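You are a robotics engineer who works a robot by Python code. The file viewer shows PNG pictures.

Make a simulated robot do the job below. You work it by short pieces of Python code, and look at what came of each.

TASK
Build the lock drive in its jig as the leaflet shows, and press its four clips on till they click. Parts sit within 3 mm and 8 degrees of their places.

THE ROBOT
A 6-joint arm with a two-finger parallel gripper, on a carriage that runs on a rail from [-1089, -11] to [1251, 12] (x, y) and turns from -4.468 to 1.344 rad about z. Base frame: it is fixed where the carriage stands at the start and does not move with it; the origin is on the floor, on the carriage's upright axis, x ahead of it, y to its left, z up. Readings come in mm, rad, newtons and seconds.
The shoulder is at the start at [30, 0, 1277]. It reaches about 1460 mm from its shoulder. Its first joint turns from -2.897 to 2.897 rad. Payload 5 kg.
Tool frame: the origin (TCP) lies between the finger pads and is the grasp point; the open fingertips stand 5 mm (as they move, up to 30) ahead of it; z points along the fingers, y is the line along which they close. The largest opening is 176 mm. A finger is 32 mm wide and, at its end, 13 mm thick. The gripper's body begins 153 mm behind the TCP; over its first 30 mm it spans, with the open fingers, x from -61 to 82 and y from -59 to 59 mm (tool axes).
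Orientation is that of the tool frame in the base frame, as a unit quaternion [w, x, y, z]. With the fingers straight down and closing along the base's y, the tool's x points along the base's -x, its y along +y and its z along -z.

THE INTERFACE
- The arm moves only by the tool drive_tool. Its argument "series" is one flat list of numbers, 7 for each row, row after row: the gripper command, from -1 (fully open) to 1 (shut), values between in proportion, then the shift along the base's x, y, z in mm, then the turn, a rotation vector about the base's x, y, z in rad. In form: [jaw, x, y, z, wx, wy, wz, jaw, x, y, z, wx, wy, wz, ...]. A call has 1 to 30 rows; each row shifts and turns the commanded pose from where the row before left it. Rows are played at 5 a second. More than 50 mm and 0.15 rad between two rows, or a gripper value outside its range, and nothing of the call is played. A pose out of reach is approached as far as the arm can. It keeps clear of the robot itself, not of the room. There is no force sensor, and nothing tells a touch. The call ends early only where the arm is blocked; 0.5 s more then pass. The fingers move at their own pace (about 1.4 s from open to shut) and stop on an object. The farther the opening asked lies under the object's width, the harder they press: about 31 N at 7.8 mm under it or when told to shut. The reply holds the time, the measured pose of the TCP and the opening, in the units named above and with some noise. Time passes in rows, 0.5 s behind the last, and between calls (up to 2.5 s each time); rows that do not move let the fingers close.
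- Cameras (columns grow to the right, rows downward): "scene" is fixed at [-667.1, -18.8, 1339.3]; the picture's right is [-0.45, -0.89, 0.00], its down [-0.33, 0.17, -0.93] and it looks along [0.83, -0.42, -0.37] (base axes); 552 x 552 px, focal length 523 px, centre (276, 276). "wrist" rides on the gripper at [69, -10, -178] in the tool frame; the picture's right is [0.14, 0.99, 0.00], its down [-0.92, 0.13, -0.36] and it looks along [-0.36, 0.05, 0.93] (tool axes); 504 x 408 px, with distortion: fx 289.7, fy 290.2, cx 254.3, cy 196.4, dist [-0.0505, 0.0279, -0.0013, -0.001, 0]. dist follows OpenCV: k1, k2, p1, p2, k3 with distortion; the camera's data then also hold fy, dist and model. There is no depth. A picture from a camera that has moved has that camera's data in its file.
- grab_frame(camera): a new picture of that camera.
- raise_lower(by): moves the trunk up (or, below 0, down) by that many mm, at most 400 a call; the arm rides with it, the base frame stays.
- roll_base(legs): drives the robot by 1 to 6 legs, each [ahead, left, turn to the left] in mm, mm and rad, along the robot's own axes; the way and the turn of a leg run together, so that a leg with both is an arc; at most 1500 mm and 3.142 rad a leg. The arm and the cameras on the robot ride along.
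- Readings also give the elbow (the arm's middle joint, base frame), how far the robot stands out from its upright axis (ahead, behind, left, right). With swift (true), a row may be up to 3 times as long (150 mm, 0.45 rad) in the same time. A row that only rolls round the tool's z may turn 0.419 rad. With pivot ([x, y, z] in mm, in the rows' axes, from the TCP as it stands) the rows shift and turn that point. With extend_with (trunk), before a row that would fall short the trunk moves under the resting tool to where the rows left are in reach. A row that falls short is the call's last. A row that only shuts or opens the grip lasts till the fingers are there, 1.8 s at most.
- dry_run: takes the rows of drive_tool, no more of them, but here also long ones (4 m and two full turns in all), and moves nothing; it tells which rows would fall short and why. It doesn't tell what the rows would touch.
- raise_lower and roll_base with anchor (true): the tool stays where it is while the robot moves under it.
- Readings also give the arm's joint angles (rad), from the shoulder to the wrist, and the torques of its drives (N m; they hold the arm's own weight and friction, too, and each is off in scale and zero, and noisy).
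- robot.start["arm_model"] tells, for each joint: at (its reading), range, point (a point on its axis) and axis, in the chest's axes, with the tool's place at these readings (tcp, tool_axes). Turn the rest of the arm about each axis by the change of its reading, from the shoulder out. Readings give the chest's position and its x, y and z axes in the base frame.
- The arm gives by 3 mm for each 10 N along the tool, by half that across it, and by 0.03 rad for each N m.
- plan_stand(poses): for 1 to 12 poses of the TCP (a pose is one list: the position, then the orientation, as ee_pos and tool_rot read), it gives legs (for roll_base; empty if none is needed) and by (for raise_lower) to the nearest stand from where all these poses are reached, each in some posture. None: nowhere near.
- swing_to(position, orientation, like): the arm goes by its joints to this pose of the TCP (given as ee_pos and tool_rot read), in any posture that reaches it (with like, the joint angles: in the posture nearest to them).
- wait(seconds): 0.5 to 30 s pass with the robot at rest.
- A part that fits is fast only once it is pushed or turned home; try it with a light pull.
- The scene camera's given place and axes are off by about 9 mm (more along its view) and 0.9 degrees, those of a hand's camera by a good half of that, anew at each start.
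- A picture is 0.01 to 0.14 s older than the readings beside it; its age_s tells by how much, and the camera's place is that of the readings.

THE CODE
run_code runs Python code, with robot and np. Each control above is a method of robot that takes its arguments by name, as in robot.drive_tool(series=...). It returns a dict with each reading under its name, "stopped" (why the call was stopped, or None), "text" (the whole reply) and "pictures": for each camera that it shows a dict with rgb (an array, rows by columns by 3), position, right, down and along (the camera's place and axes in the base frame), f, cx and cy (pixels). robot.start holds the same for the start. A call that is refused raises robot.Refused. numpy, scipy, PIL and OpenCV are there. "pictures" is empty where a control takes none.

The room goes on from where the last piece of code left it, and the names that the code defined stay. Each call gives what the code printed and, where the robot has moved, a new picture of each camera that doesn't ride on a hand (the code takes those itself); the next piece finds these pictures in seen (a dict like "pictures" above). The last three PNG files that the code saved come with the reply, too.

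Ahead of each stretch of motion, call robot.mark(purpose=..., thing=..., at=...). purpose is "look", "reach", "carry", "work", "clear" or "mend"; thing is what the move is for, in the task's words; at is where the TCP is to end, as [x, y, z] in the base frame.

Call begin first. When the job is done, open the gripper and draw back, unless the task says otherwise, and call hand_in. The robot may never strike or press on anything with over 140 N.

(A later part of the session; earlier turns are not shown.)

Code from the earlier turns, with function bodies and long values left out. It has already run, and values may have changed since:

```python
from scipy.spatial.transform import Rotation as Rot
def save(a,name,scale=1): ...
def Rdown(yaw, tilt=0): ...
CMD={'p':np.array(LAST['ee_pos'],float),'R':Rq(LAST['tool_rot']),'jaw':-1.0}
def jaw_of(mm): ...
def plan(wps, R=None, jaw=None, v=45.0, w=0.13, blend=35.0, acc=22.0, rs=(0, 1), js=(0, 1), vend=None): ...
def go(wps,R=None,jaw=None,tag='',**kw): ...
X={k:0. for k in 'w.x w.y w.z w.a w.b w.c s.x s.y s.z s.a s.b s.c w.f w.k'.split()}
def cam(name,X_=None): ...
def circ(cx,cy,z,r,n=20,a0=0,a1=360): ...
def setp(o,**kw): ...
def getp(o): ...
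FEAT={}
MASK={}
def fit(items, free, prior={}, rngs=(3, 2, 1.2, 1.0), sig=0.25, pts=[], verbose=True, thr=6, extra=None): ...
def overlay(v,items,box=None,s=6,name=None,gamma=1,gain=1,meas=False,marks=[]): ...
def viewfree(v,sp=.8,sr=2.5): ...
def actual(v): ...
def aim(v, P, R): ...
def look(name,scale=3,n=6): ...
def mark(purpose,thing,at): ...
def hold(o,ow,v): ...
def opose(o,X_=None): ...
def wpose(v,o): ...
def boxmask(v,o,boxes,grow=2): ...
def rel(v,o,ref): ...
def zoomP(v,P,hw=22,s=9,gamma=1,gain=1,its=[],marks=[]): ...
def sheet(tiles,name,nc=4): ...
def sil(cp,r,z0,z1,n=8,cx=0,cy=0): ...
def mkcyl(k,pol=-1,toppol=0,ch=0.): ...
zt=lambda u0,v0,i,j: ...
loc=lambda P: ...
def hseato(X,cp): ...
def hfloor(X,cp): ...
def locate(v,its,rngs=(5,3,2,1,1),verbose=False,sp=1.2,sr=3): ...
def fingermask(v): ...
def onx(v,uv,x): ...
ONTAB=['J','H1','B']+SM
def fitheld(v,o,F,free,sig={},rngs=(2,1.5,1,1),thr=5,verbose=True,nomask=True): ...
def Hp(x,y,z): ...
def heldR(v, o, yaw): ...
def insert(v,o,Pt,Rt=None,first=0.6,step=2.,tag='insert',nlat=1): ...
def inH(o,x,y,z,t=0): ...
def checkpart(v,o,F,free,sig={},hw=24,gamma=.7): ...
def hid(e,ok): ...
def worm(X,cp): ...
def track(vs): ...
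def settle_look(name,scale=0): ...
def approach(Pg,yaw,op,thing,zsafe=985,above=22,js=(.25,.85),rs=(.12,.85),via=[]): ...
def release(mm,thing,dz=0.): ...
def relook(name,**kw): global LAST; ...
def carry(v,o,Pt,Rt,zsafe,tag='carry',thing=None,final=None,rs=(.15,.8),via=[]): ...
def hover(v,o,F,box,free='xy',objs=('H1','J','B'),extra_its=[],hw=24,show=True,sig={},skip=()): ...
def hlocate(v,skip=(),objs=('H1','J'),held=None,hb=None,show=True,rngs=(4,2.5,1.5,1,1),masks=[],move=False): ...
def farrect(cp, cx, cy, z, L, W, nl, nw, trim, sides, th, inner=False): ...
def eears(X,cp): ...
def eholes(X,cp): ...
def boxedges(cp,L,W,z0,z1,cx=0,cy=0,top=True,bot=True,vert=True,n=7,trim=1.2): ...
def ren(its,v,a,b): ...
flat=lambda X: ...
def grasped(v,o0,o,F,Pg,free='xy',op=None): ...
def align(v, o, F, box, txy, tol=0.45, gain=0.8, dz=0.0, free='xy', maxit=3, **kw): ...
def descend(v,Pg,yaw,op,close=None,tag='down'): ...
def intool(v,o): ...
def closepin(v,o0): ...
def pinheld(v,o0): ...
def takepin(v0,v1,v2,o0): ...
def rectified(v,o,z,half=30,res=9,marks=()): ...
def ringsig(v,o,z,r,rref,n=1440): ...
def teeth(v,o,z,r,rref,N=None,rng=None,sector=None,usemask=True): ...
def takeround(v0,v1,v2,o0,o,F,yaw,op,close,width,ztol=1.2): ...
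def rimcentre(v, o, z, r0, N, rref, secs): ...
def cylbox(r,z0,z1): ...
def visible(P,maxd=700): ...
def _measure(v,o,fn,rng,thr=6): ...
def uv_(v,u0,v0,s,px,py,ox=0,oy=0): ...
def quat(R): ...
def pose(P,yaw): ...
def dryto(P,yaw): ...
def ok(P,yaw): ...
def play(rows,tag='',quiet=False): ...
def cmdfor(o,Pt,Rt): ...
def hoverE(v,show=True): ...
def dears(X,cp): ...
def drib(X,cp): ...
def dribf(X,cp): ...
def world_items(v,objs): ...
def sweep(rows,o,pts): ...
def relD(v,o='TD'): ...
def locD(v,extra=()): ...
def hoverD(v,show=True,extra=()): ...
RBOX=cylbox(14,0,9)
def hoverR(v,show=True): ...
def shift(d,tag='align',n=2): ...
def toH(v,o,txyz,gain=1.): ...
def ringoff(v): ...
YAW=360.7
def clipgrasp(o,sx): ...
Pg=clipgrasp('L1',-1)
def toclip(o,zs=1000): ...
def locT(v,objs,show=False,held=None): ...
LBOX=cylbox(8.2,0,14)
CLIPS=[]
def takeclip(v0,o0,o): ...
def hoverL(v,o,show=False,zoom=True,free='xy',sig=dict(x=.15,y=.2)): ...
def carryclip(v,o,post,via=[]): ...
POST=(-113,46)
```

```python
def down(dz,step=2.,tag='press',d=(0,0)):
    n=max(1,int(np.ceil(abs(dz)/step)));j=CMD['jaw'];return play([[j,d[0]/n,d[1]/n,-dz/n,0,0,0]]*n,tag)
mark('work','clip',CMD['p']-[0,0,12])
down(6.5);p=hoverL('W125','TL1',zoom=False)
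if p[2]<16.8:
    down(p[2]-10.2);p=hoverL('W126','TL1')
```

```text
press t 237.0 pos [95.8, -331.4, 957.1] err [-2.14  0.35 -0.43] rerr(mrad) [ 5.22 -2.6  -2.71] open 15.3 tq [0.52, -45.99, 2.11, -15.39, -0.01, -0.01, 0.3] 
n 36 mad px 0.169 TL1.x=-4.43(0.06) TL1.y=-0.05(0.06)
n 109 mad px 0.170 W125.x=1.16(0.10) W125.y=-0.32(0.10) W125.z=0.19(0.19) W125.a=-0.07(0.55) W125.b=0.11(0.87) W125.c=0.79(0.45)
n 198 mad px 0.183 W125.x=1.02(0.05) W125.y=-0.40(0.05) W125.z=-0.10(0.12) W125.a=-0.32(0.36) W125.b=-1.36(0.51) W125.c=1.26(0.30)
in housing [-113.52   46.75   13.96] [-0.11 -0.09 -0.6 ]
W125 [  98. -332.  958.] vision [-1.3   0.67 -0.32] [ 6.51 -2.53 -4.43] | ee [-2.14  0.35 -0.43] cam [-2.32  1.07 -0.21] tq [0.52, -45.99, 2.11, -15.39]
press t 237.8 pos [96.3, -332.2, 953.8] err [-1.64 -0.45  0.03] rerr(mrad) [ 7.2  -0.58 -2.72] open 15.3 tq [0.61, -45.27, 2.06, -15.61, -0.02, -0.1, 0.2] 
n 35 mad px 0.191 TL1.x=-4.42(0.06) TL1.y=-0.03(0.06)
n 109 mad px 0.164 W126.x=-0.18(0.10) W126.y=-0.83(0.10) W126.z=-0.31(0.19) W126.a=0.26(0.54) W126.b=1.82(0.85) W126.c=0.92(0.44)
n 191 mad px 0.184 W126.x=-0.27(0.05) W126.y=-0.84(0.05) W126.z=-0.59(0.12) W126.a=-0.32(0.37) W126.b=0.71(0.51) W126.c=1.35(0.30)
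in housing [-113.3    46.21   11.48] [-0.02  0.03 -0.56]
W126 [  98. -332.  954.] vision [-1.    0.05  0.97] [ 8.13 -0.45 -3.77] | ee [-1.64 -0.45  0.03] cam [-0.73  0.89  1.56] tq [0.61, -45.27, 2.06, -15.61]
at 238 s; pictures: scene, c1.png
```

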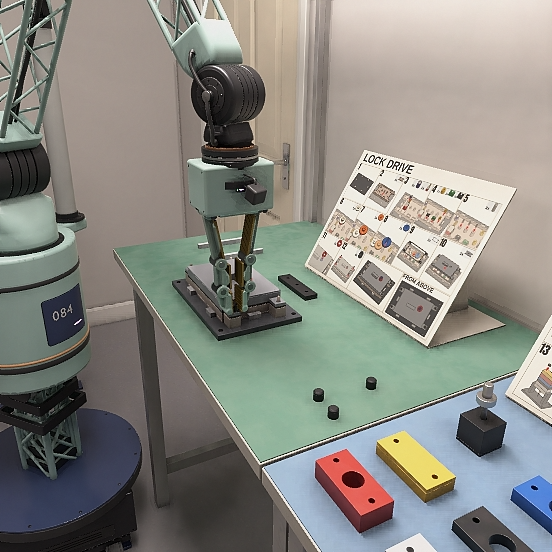

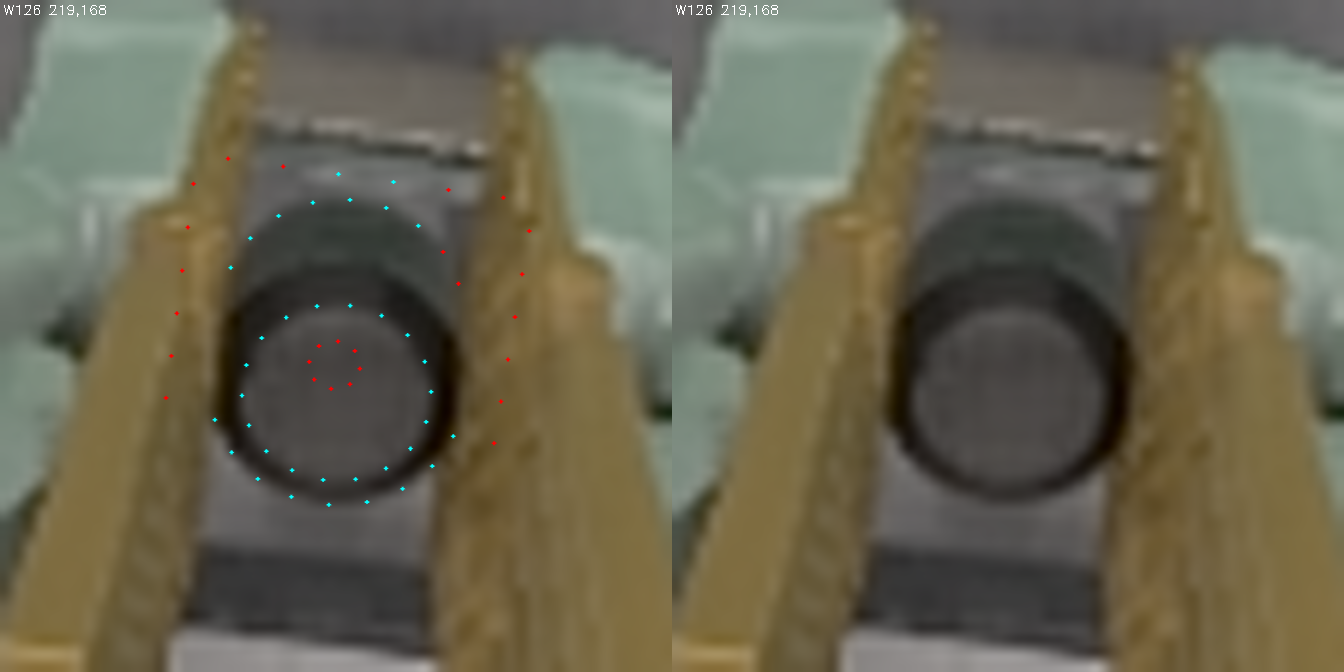

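```python
down(6.);p=hoverL('W127','TL1')
```

```text
press t 238.5 pos [96.2, -332.1, 953.7] err [-1.74 -0.35  5.93] rerr(mrad) [ 5.22 -2.61 -4.71] open 15.3 tq [1.74, -35.89, 1.98, -9.77, 0.1, 0.25, -0.09] 
n 34 mad px 0.195 TL1.x=-4.43(0.06) TL1.y=-0.03(0.06)
n 109 mad px 0.143 W127.x=2.10(0.10) W127.y=-0.18(0.10) W127.z=1.68(0.19) W127.a=0.37(0.55) W127.b=-3.29(0.86) W127.c=-0.54(0.45)
n 191 mad px 0.171 W127.x=2.01(0.05) W127.y=-0.31(0.05) W127.z=1.46(0.12) W127.a=0.32(0.37) W127.b=-4.26(0.51) W127.c=0.15(0.30)
in housing [-113.27   46.15   11.34] [-0.29 -0.14 -0.64]
W127 [  98. -332.  948.] vision [-1.08  0.14  6.82] [ 3.53 -3.41 -5.14] | ee [-1.74 -0.35  5.93] cam [-3.09  0.45  5.37] tq [1.74, -35.89, 1.98, -9.77]
at 239 s; pictures: scene, c1.png
```

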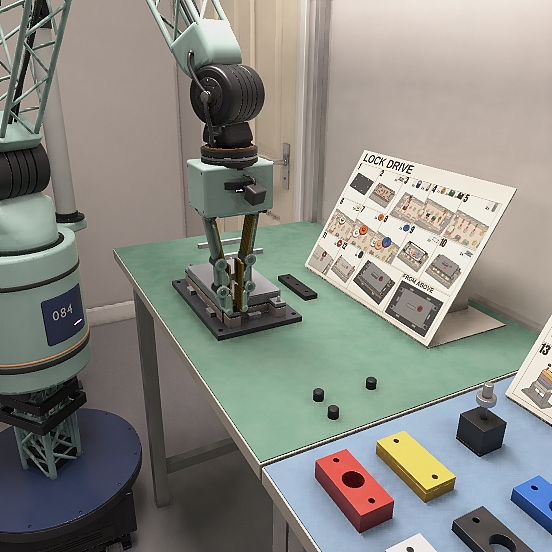

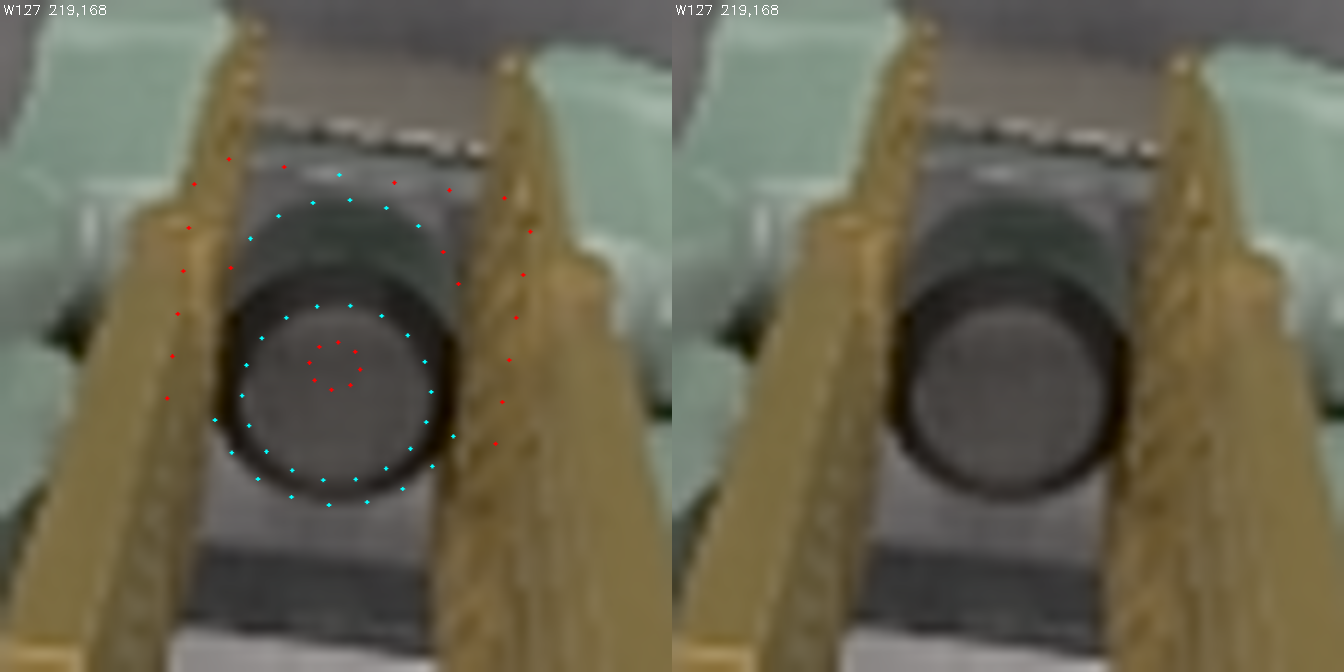

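```python
down(4.5,1.5);p=hoverL('W128','TL1')
```

```text
press t 239.4 pos [96.8, -332.5, 953.5] err [-1.14 -0.75 10.23] rerr(mrad) [ 5.2  -0.6  -2.72] open 15.3 tq [0.53, -31.7, 2.08, -8.39, -0.01, 0.09, 0.26] 
n 34 mad px 0.219 TL1.x=-4.96(0.06) TL1.y=-0.04(0.06)
n 109 mad px 0.147 W128.x=0.13(0.10) W128.y=-1.05(0.10) W128.z=0.38(0.19) W128.a=0.46(0.54) W128.b=1.37(0.85) W128.c=-0.68(0.44)
n 190 mad px 0.169 W128.x=0.03(0.05) W128.y=-1.09(0.05) W128.z=0.09(0.12) W128.a=-0.11(0.38) W128.b=0.26(0.51) W128.c=-0.13(0.30)
in housing [-112.83   46.16    9.92] [-0.29  0.08 -0.54]
W128 [  98. -332.  943.] vision [-1.04  0.16  9.92] [ 3.4   0.31 -3.33] | ee [-1.14 -0.75 10.23] cam [-1.07  1.25  9.83] tq [0.53, -31.7, 2.08, -8.39]
at 239 s; pictures: scene, c1.png
```

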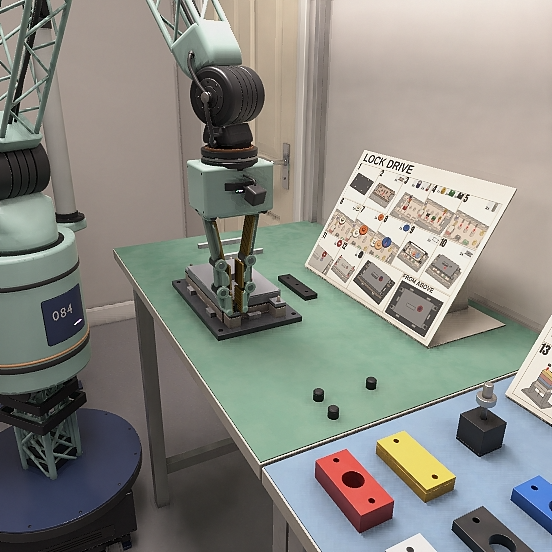

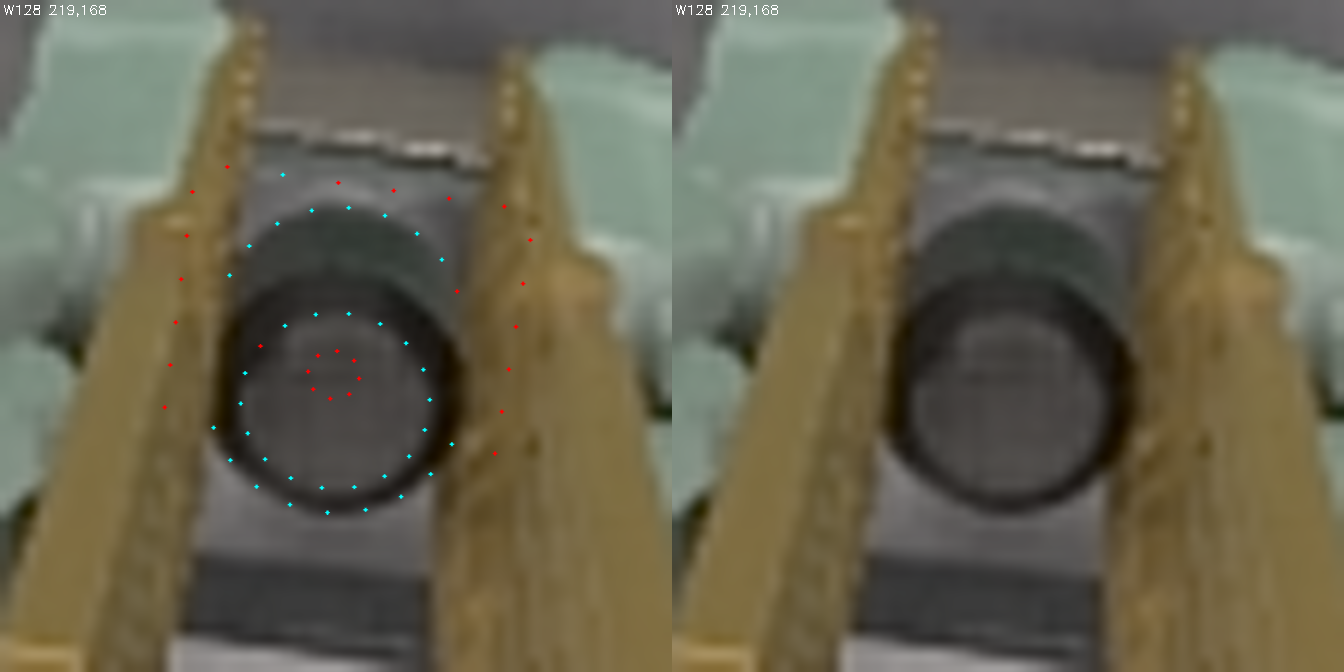

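```python
X['TL1.z']-=1.45;X['TL1.x']=-4.43
def pullcheck(v,o):
    look(v,0)
    fitheld(v,o,('Lbot','Lback','Ltop'),'z',dict(z=3),thr=3)
    it=hlocate(v,objs=[k for k in ONTAB if k!='H1'],show=False,held=o,hb=LBOX,masks=CLIPS)
    print('clip in housing',*rel(v,o,'H1'));track([v])
    kp=getp('D1');m=MASK[v].copy()
    for o_,bx in CLIPS+[(o,LBOX),('R1',RBOX+[(-7,7,-7,7,0,20)])]: m|=boxmask(v,o_,bx,2)
    MASK[(v,'D1')]=m;it2=[(v,'D1',f) for f in('Dtop','Dears')]
    pr={'D1.'+k:(X['D1.'+k],s) for k,s in zip('xyzabt',(.4,.4,3,2,2,.2))}
    fit(it2,list(pr),pr,rngs=(2,1.5,1,1))
    t,R=opose('D1');t0,R0_=opose('H1');print('cover ears z',{(a*113,b*46):round((R0_.T@(t+R@[-a*113,-b*46,X['D.et']]-t0))[2],2) for a in(-1,1) for b in(-1,1)})
    keep=MASK[v];MASK[v]=keep&False;P=wpose(v,o)[0]+[0,0,4]
    sheet([zoomP(v,P,28,12,gamma=.7,its=[(v,o,f) for f in('Lbot','Lback','Ltop')]+[(v,'D1','Dears')]),zoomP(v,P,28,12,gamma=.7)],'c1.png',2);MASK[v]=keep
    X.update({'D1.'+k:x for k,x in kp.items()})
mark('work','clip',CMD['p']+[0,0,11.5])
down(-11.5,3.,'pull');pullcheck('W129','TL1')
```

```text
pull t 240.5 pos [96.9, -331.3, 954.1] err [-1.04  0.45 -0.67] rerr(mrad) [ 5.2  -0.6  -2.72] open 15.3 tq [0.19, -47.13, 1.87, -14.94, -0.1, 0.58, 0.29] 
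n 35 mad px 0.185 TL1.z=30.60(0.15)
n 109 mad px 0.138 W129.x=0.39(0.10) W129.y=-0.80(0.10) W129.z=-0.13(0.19) W129.a=-0.38(0.55) W129.b=-0.15(0.85) W129.c=-0.50(0.44)
clip in housing [-113.05   46.38   12.7 ] [-0.11  0.19 -0.63]
W129 [  98. -332.  955.] vision [-0.68  0.29 -0.33] [ 6.59  2.2  -4.89] | ee [-1.04  0.45 -0.67] cam [-1.06  1.08 -0.2 ] tq [0.19, -47.13, 1.87, -14.94]
n 74 mad px 0.128 D1.x=214.85(0.11) D1.y=-376.58(0.05) D1.z=915.60(0.20) D1.a=0.20(0.19) D1.b=0.39(0.14) D1.t=180.19(0.04)
cover ears z {(-113, -46): np.float64(10.97), (-113, 46): np.float64(11.29), (113, -46): np.float64(9.44), (113, 46): np.float64(9.77)}
at 241 s; pictures: scene, c1.png
```

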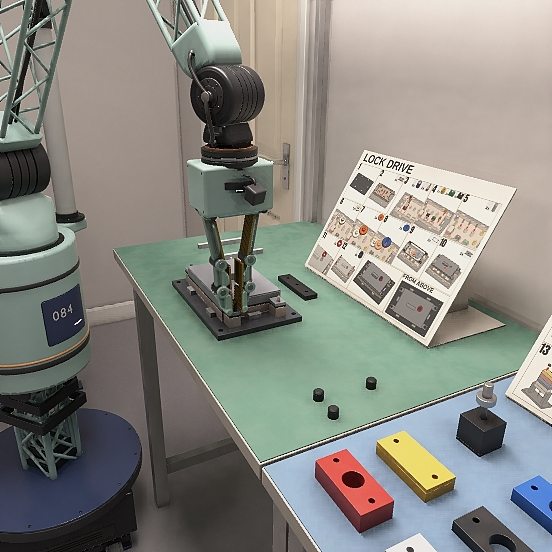

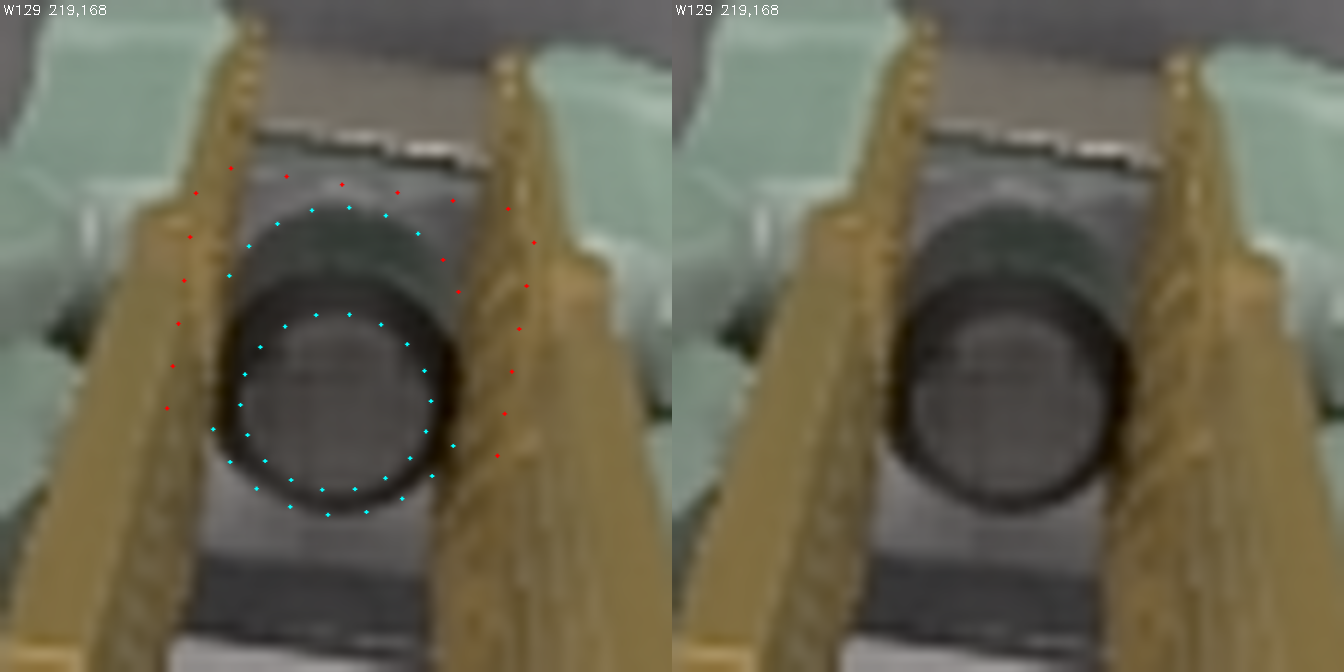

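```python
down(-1.,1.,'pull',d=(.5,-1.));pullcheck('W130','TL1')
```

```text
pull t 241.1 pos [97.2, -332.4, 955.6] err [-1.24  0.35 -0.17] rerr(mrad) [ 9.17  3.43 -2.74] open 15.3 tq [-1.3, -46.97, 2.05, -16.23, 0.55, 0.13, 0.23] 
n 35 mad px 0.188 TL1.z=30.65(0.15)
n 109 mad px 0.170 W130.x=0.78(0.10) W130.y=0.23(0.10) W130.z=-0.47(0.19) W130.a=0.19(0.55) W130.b=0.27(0.87) W130.c=-0.58(0.45)
clip in housing [-112.49   46.23   14.18] [-0.02  0.32 -0.63]
W130 [  98. -333.  956.] vision [-0.54  1.1   0.21] [ 8.14  4.64 -4.88] | ee [-1.24  0.35 -0.17] cam [-1.32  0.86  0.68] tq [-1.3, -46.97, 2.05, -16.23]
n 78 mad px 0.214 D1.x=215.29(0.12) D1.y=-377.19(0.05) D1.z=914.99(0.19) D1.a=-2.46(0.25) D1.b=0.42(0.15) D1.t=180.13(0.04)
cover ears z {(-113, -46): np.float64(12.56), (-113, 46): np.float64(8.61), (113, -46): np.float64(10.89), (113, 46): np.float64(6.95)}
at 241 s; pictures: scene, c1.png
```

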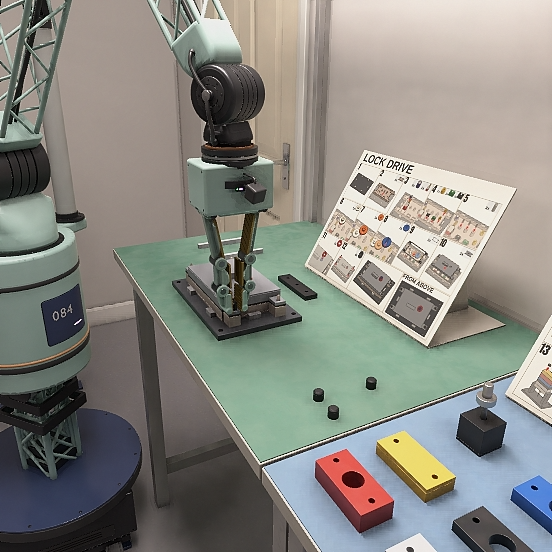

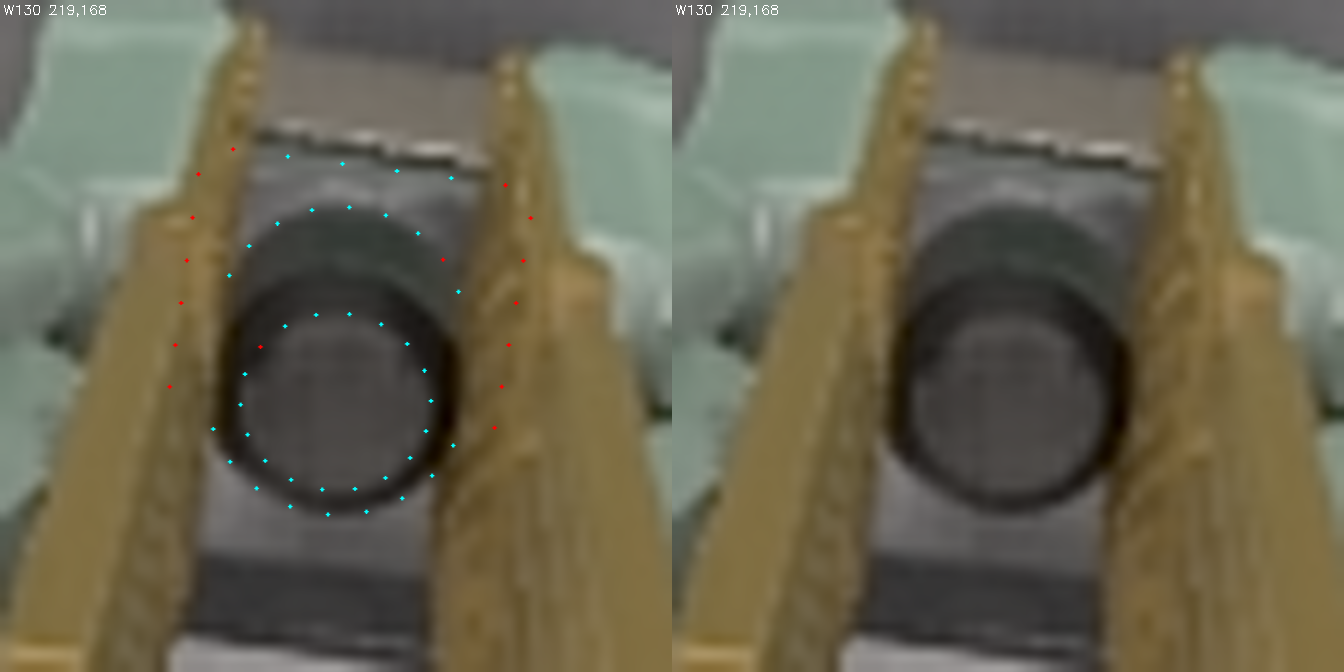

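```python
mark('work','clip',CMD['p']-[0,0,3.2])
down(3.4,1.7,'set down',d=(-.2,.3))
release(25,'clip')
def relocH(v):
    # the housing may have moved within the jig's play: fit cover and posts anew
    it=hlocate(v,objs=[k for k in ONTAB if k!='H1'],show=False,masks=CLIPS);m=MASK[v].copy()
    for o_,bx in CLIPS+[('R1',RBOX+[(-7,7,-7,7,0,20)])]: m|=boxmask(v,o_,bx,2)
    MASK[(v,'D1')]=m;MASK[(v,'H1')]=m
    pr=viewfree(v,1.2,3);pr.update({'D1.'+k:(X['D1.'+k],s) for k,s in zip('xyt',(.7,.7,.4))});pr.update({'H1.'+k:(X['H1.'+k],s) for k,s in zip('xyt',(.5,.5,.3))})
    it+=[(v,'D1',f) for f in('Dtop','Dears')]+[(v,'H1','Hptop')]
    fit(it,list(pr),pr,rngs=(1.5,1,1));return it
look('W131',0);inH('K_1',-113,46,11.3);CLIPS.append(('K_1',LBOX));H0=getp('H1');D0_=getp('D1')
it=relocH('W131');print(H0,D0_);overlay('W131',it+[('W131','K_1',f) for f in('Ltop','Lbot')],box=(0,504,0,408),s=3,name='o1.png')
Pg=clipgrasp('L2',1)
BIAS=np.array([-.5,1.5,1.]);RBIAS=np.array([8.,-1,-2.5])
toclip('L2',zs=990)
look('W132',2);it=locT('W132',[k for k in ONTAB if k!='H1']);print(actual('W132')[0]-Pg);track(['W132'])
```

```text
set down t 242.0 pos [97.4, -333.2, 952.6] err [-0.84 -0.75  0.23] rerr(mrad) [ 9.19  1.43 -2.73] open 15.3 tq [-1.93, -46.07, 1.56, -14.93, 0.92, 0.54, 0.08] 
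release t 242.7 pos [97.6, -333.4, 952.7] err [-0.64 -0.95  0.33] rerr(mrad) [ 9.17  3.43 -2.74] open 25.3 tq [-0.32, -45.51, 1.85, -15.67, 0.49, 0.02, 0.27] 
n 105 mad px 0.148 W131.x=-0.19(0.10) W131.y=0.24(0.11) W131.z=0.36(0.19) W131.a=0.31(0.53) W131.b=0.40(0.91) W131.c=0.69(0.46)
n 194 mad px 0.149 W131.x=-0.24(0.10) W131.y=0.16(0.11) W131.z=0.08(0.13) W131.a=0.09(0.51) W131.b=-0.81(0.72) W131.c=0.95(0.45) D1.x=215.75(0.10) D1.y=-377.26(0.07) D1.t=180.30(0.04) H1.x=215.51(0.20) H1.y=-376.71(0.37) H1.t=0.84(0.19)
{'x': np.float64(215.19), 'y': np.float64(-376.6), 'z': np.float64(911.12), 't': np.float64(0.67), 'a': 0, 'b': 0} {'x': np.float64(214.89), 'y': np.float64(-376.3), 'z': np.float64(914.79), 't': np.float64(180.55), 'a': np.float64(0.27), 'b': np.float64(-0.02)}
above clip t 245.5 pos [-148.7, -453.2, 932.0] err [-3.09  0.55  0.73] rerr(mrad) [10.01 -2.99 -2.71] open 27.7 tq [-1.08, -68.78, 1.91, -20.36, 0.33, 0.0, 0.3] 
n 102 mad px 0.103 W132.x=0.16(0.16) W132.y=-0.37(0.12) W132.z=0.47(0.25) W132.a=0.93(2.50) W132.b=-1.72(2.44) W132.c=-0.67(1.01)
n 102 mad px 0.103 W132.x=0.16(0.16) W132.y=-0.37(0.12) W132.z=0.47(0.25) W132.a=0.93(2.50) W132.b=-1.72(2.44) W132.c=-0.67(1.01)
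[-1.4  -0.56 19.19]
W132 [-146. -454.  931.] vision [-1.9   0.94  0.19] [ 8.32 -4.1  -4.62] | ee [-3.09  0.55  0.73] cam [-2.05  1.31 -0.29] tq [-1.08, -68.78, 1.91, -20.36]
at 246 s; pictures: scene, o1.png, W132.png
```

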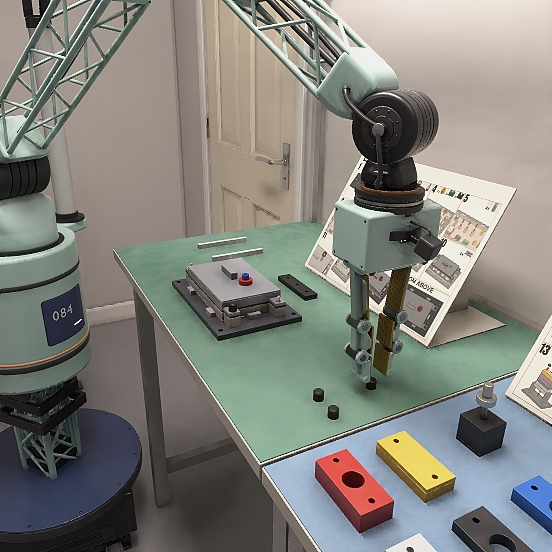

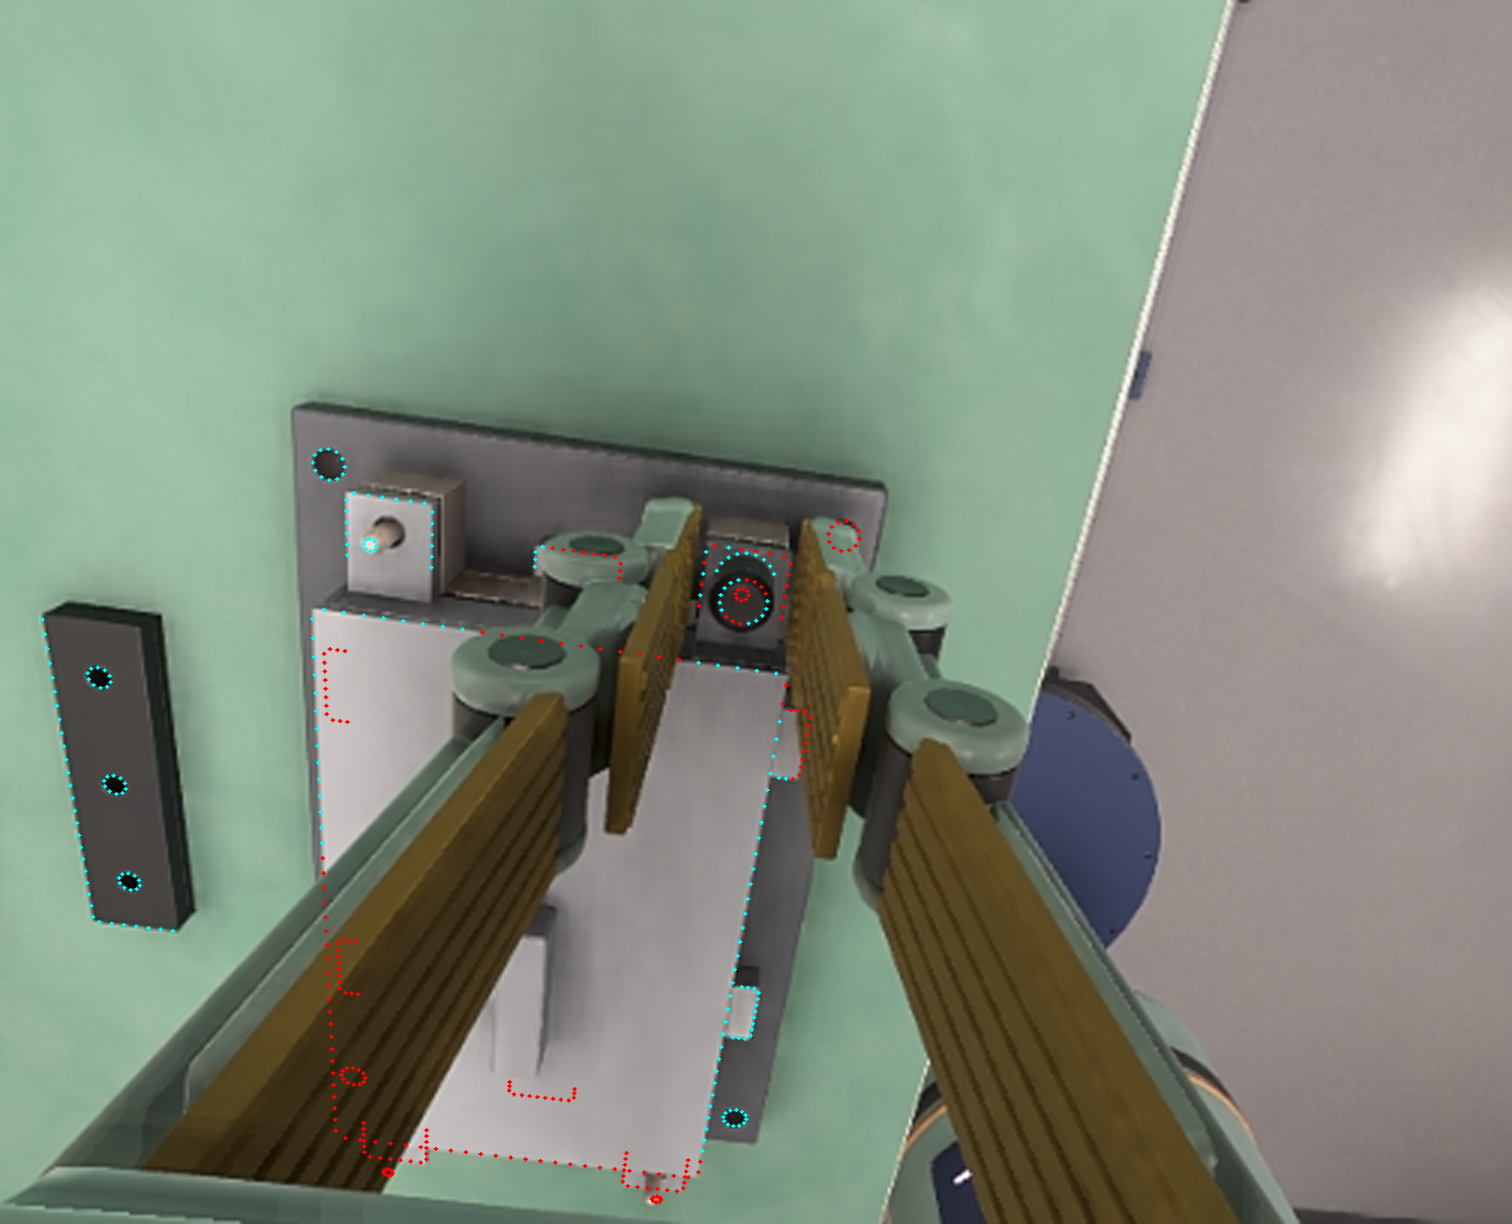

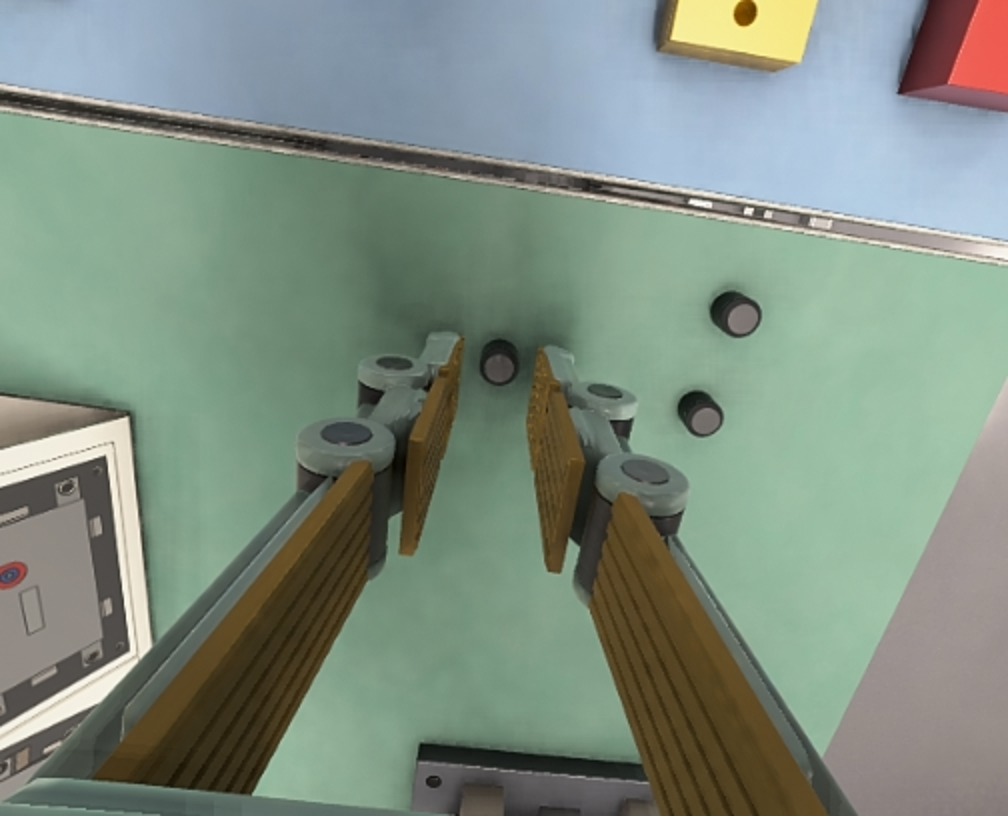

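```python
setp('H1',x=215.8,y=-377.3,t=.45)
fit([('W131','H1','Hptop')],['H1.x','H1.y'],{},rngs=(1.5,1,1))
fit([('W131','K_1',f) for f in('Ltop','Lbot')],['K_1.x','K_1.y'],{},rngs=(1.5,1,1),thr=3);print(rel('W131','K_1','H1')[0])
v=takeclip('W132','L2','TL2')
POST=(113,-46)
BIAS=np.array([-.5,.8,1.2]);RBIAS=np.array([8.5,-1,-2.5])
P,R=cmdfor('TL2',Hp(*POST,26),heldR(v,'TL2',YAW));p0=CMD['p'].copy()
rows=plan([[p0[0],p0[1],965],[60,-455,990],[P[0],P[1],985],P],R,None,blend=22,v=42,acc=13,rs=(.15,.8));print((np.cumsum(rows[:,1:4],0)+CMD['p']).round())
```

```text
n 8 mad px 0.229 H1.x=215.87(0.11) H1.y=-377.49(0.11)
n 27 mad px 0.178 K_1.x=102.43(0.07) K_1.y=-332.30(0.07)
[-113.08   46.08   11.3 ]
[  1.4    0.56 -19.19]
down t 247.1 pos [-146.9, -452.7, 910.5] err [-2.68  0.49 -1.88] rerr(mrad) [10.17 -4.53 -3.78] open 24.9 tq [-0.64, -69.09, 1.79, -20.13, 0.44, -0.04, 0.23] 
n 100 mad px 0.111 W133.x=0.64(0.13) W133.y=-0.71(0.09) W133.z=-0.22(0.25) W133.a=-0.01(2.52) W133.b=-2.25(2.37) W133.c=-0.05(1.04)
n 100 mad px 0.111 W133.x=0.64(0.13) W133.y=-0.71(0.09) W133.z=-0.22(0.25) W133.a=-0.01(2.52) W133.b=-2.25(2.37) W133.c=-0.05(1.04)
[0.6  0.02 0.13] [ 0.67 -5.36 -1.52]
W133 [-144. -453.  912.] vision [-1.3   0.96  0.02] [ 8.84 -7.9  -5.07] | ee [-2.68  0.49 -1.88] cam [-1.94  1.67  0.24] tq [-0.64, -69.09, 1.79, -20.13]
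[ 4.27 -0.   32.74]
grip t 248.3 pos [-145.0, -453.2, 911.6] err [-0.78 -0.12 -0.78] rerr(mrad) [10.17 -4.53 -3.78] open 15.9 tq [-0.63, -67.77, 1.78, -19.9, 0.22, -0.02, 0.3] 
n 68 mad px 0.128 W134.x=0.75(0.19) W134.y=-1.07(0.15) W134.z=0.89(0.34) W134.a=0.92(2.84) W134.b=-1.95(2.55) W134.c=-0.29(1.77)
n 68 mad px 0.128 W134.x=0.75(0.19) W134.y=-1.07(0.15) W134.z=0.89(0.34) W134.a=0.92(2.84) W134.b=-1.95(2.55) W134.c=-0.29(1.77)
[ 1.42 -0.32  0.35]
{'x': np.float64(5.05), 'y': np.float64(0.38), 'z': np.float64(32.95), 'a': np.float64(-0.01), 'b': np.float64(-0.23), 't': np.float64(179.39)}
n 34 mad px 0.215 TL2.x=4.81(0.06) TL2.y=0.05(0.06)
[[-144. -453.  920.]
 [-144. -453.  941.]
 [-128. -453.  967.]
 [ -87. -454.  972.]
 [ -45. -454.  977.]
 [  -4. -454.  982.]
 [  37. -455.  987.]
 [  79. -453.  990.]
 [ 120. -448.  989.]
 [ 161. -443.  988.]
 [ 203. -439.  987.]
 [ 244. -434.  987.]
 [ 285. -429.  986.]
 [ 319. -425.  985.]
 [ 334. -423.  977.]
 [ 334. -423.  969.]]
at 248 s; pictures: scene, c2.png
```

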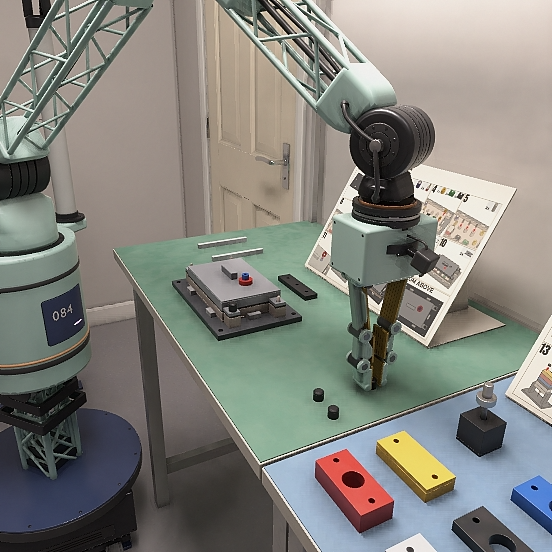

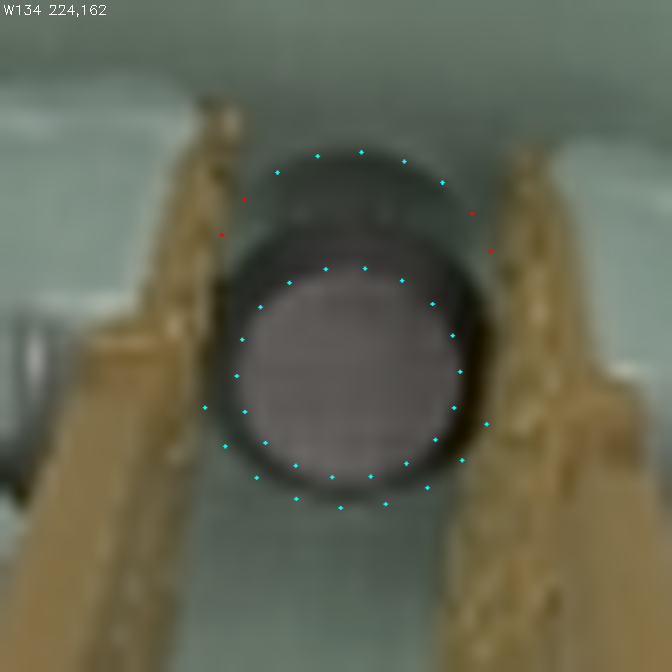

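```python
mark('carry','clip',P-[0,0,15]);play(rows,'carry');robot.wait(seconds=.5)
p=hoverL('W135','TL2',True)
```

```text
carry t 252.0 pos [333.0, -425.0, 967.2] err [-1.41 -1.61 -1.7 ] rerr(mrad) [10.58 -0.97 -4.71] open 15.9 tq [-0.77, -35.72, 1.86, -13.72, 0.46, 0.06, 0.22] 
n 34 mad px 0.122 TL2.x=4.92(0.06) TL2.y=-0.09(0.07)
n 73 mad px 0.217 W135.x=0.07(0.18) W135.y=0.81(0.14) W135.z=-0.14(0.17) W135.a=4.17(1.44) W135.b=0.26(2.34) W135.c=-2.19(0.52)
n 165 mad px 0.190 W135.x=0.20(0.08) W135.y=0.90(0.06) W135.z=-0.28(0.10) W135.a=3.59(0.65) W135.b=0.07(1.14) W135.c=-1.04(0.38)
in housing [112.47 -46.94  24.33] [ 0.13  0.14 -0.49]
W135 [ 334. -423.  969.] vision [-0.83 -0.09 -0.48] [10.7   1.47 -4.89] | ee [-1.41 -1.61 -1.7 ] cam [-1.03 -1.   -0.2 ] tq [-0.77, -35.72, 1.86, -13.72]
at 252 s; pictures: scene, o1.png, c1.png
```

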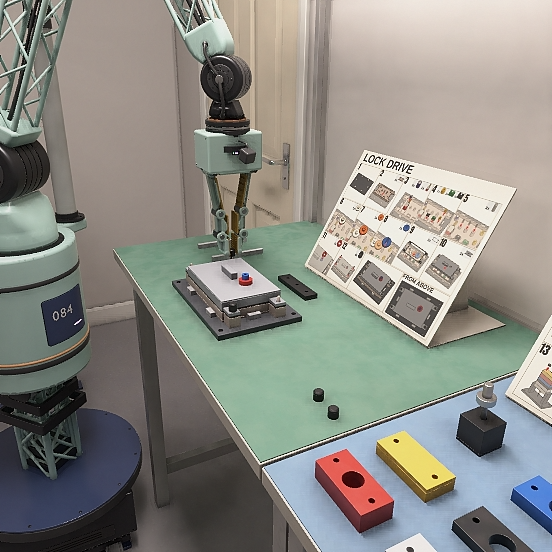

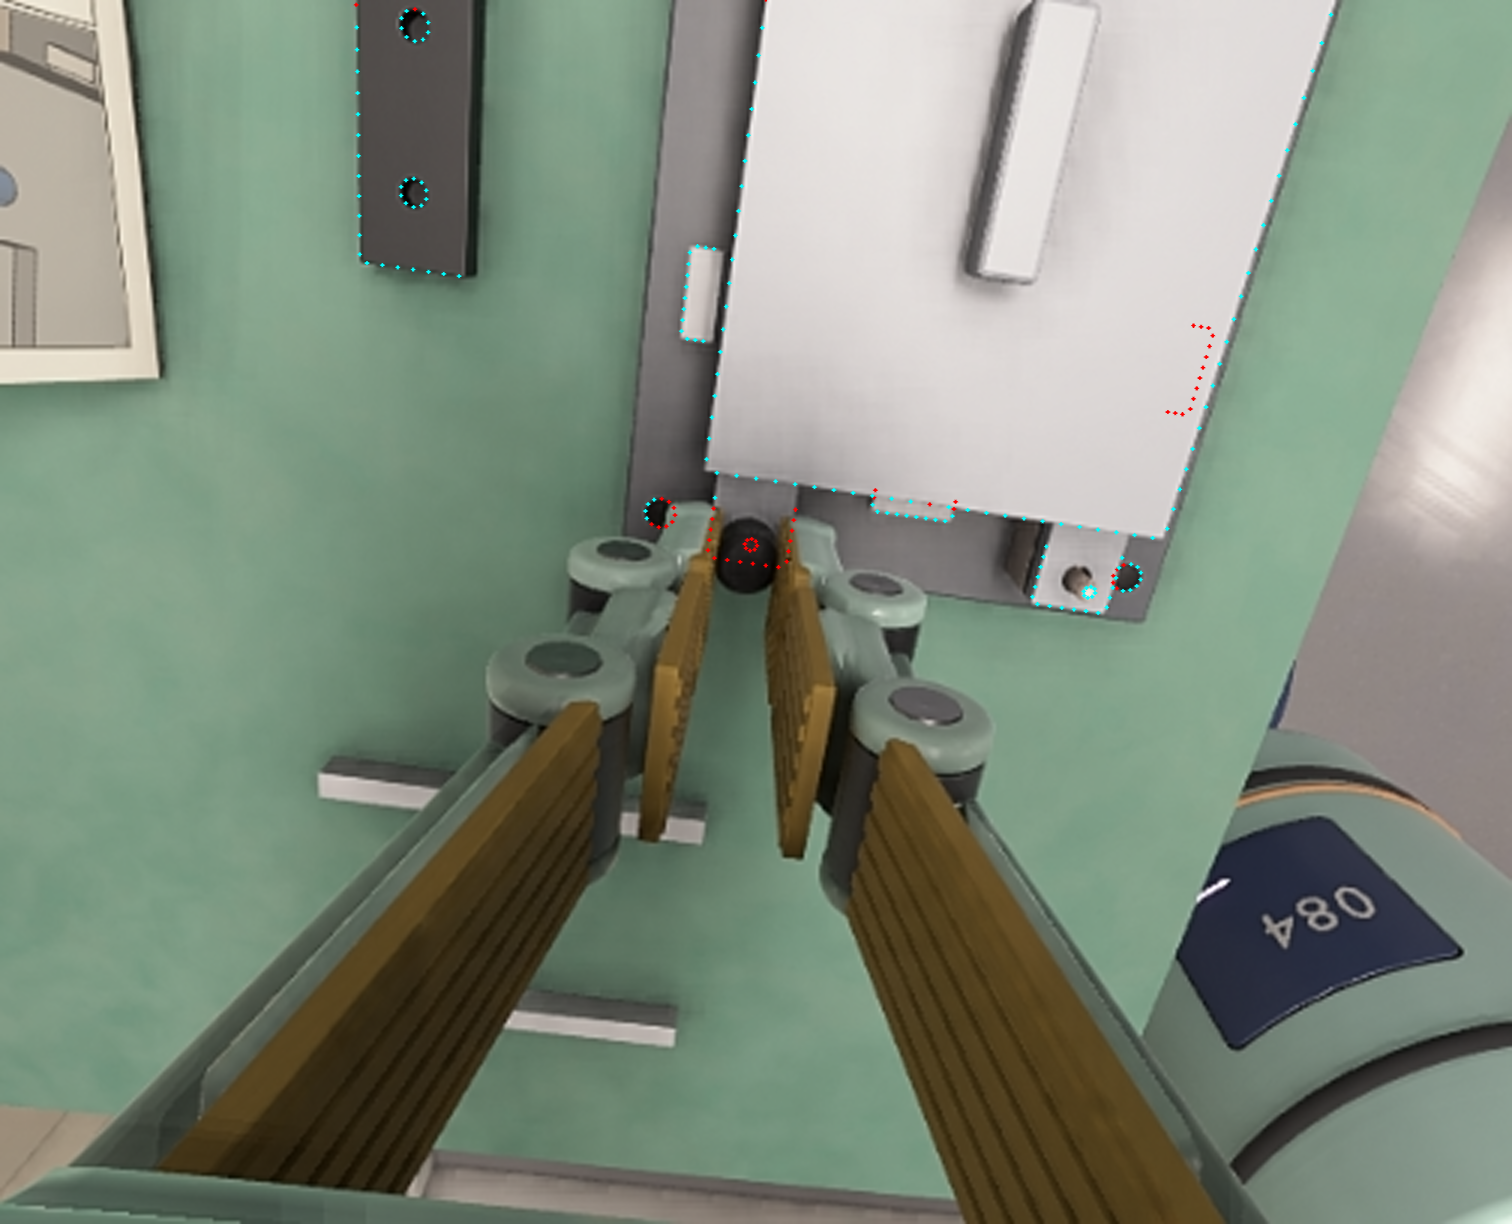

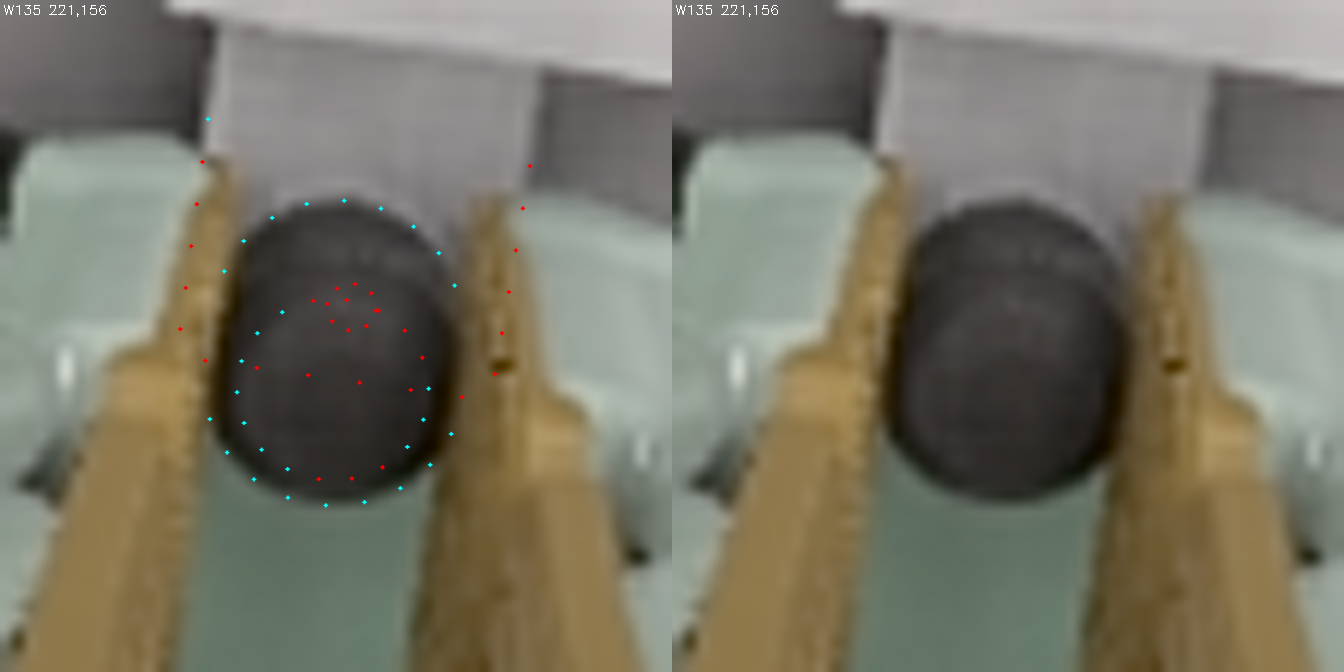

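```python
fit([(v_,'H1','Hptop') for v_ in('W131','W135')],['H1.x','H1.y','H1.t'],{},rngs=(1.5,1,1))
p=rel('W135','TL2','H1')[0];print(p)
shift(toH('W135','TL2',[*POST,22.6],.8),n=2)
p=hoverL('W136','TL2')
```

```text
n 16 mad px 0.143 H1.x=215.97(0.08) H1.y=-377.59(0.08) H1.t=0.40(0.04)
[112.41 -46.75  24.33]
align t 253.2 pos [333.8, -423.0, 966.1] err [-1.07 -0.21 -1.07] rerr(mrad) [ 8.58 -0.98 -2.72] open 15.9 tq [-0.92, -36.03, 2.08, -13.95, 0.37, 0.01, 0.32] 
n 31 mad px 0.091 TL2.x=4.94(0.06) TL2.y=-0.09(0.07)
n 70 mad px 0.204 W136.x=0.94(0.18) W136.y=-0.54(0.14) W136.z=0.33(0.17) W136.a=2.97(1.42) W136.b=1.30(2.35) W136.c=-4.15(0.53)
n 161 mad px 0.186 W136.x=1.14(0.08) W136.y=-0.59(0.05) W136.z=0.13(0.10) W136.a=4.01(0.64) W136.b=2.50(1.16) W136.c=-2.79(0.38)
in housing [112.89 -45.9   21.96] [ 0.16  0.19 -0.46]
W136 [ 335. -423.  967.] vision [-0.79  0.14 -1.13] [11.29  2.26 -5.17] | ee [-1.07 -0.21 -1.07] cam [-1.92  0.73 -1.26] tq [-0.92, -36.03, 2.08, -13.95]
at 253 s; pictures: scene, c1.png
```

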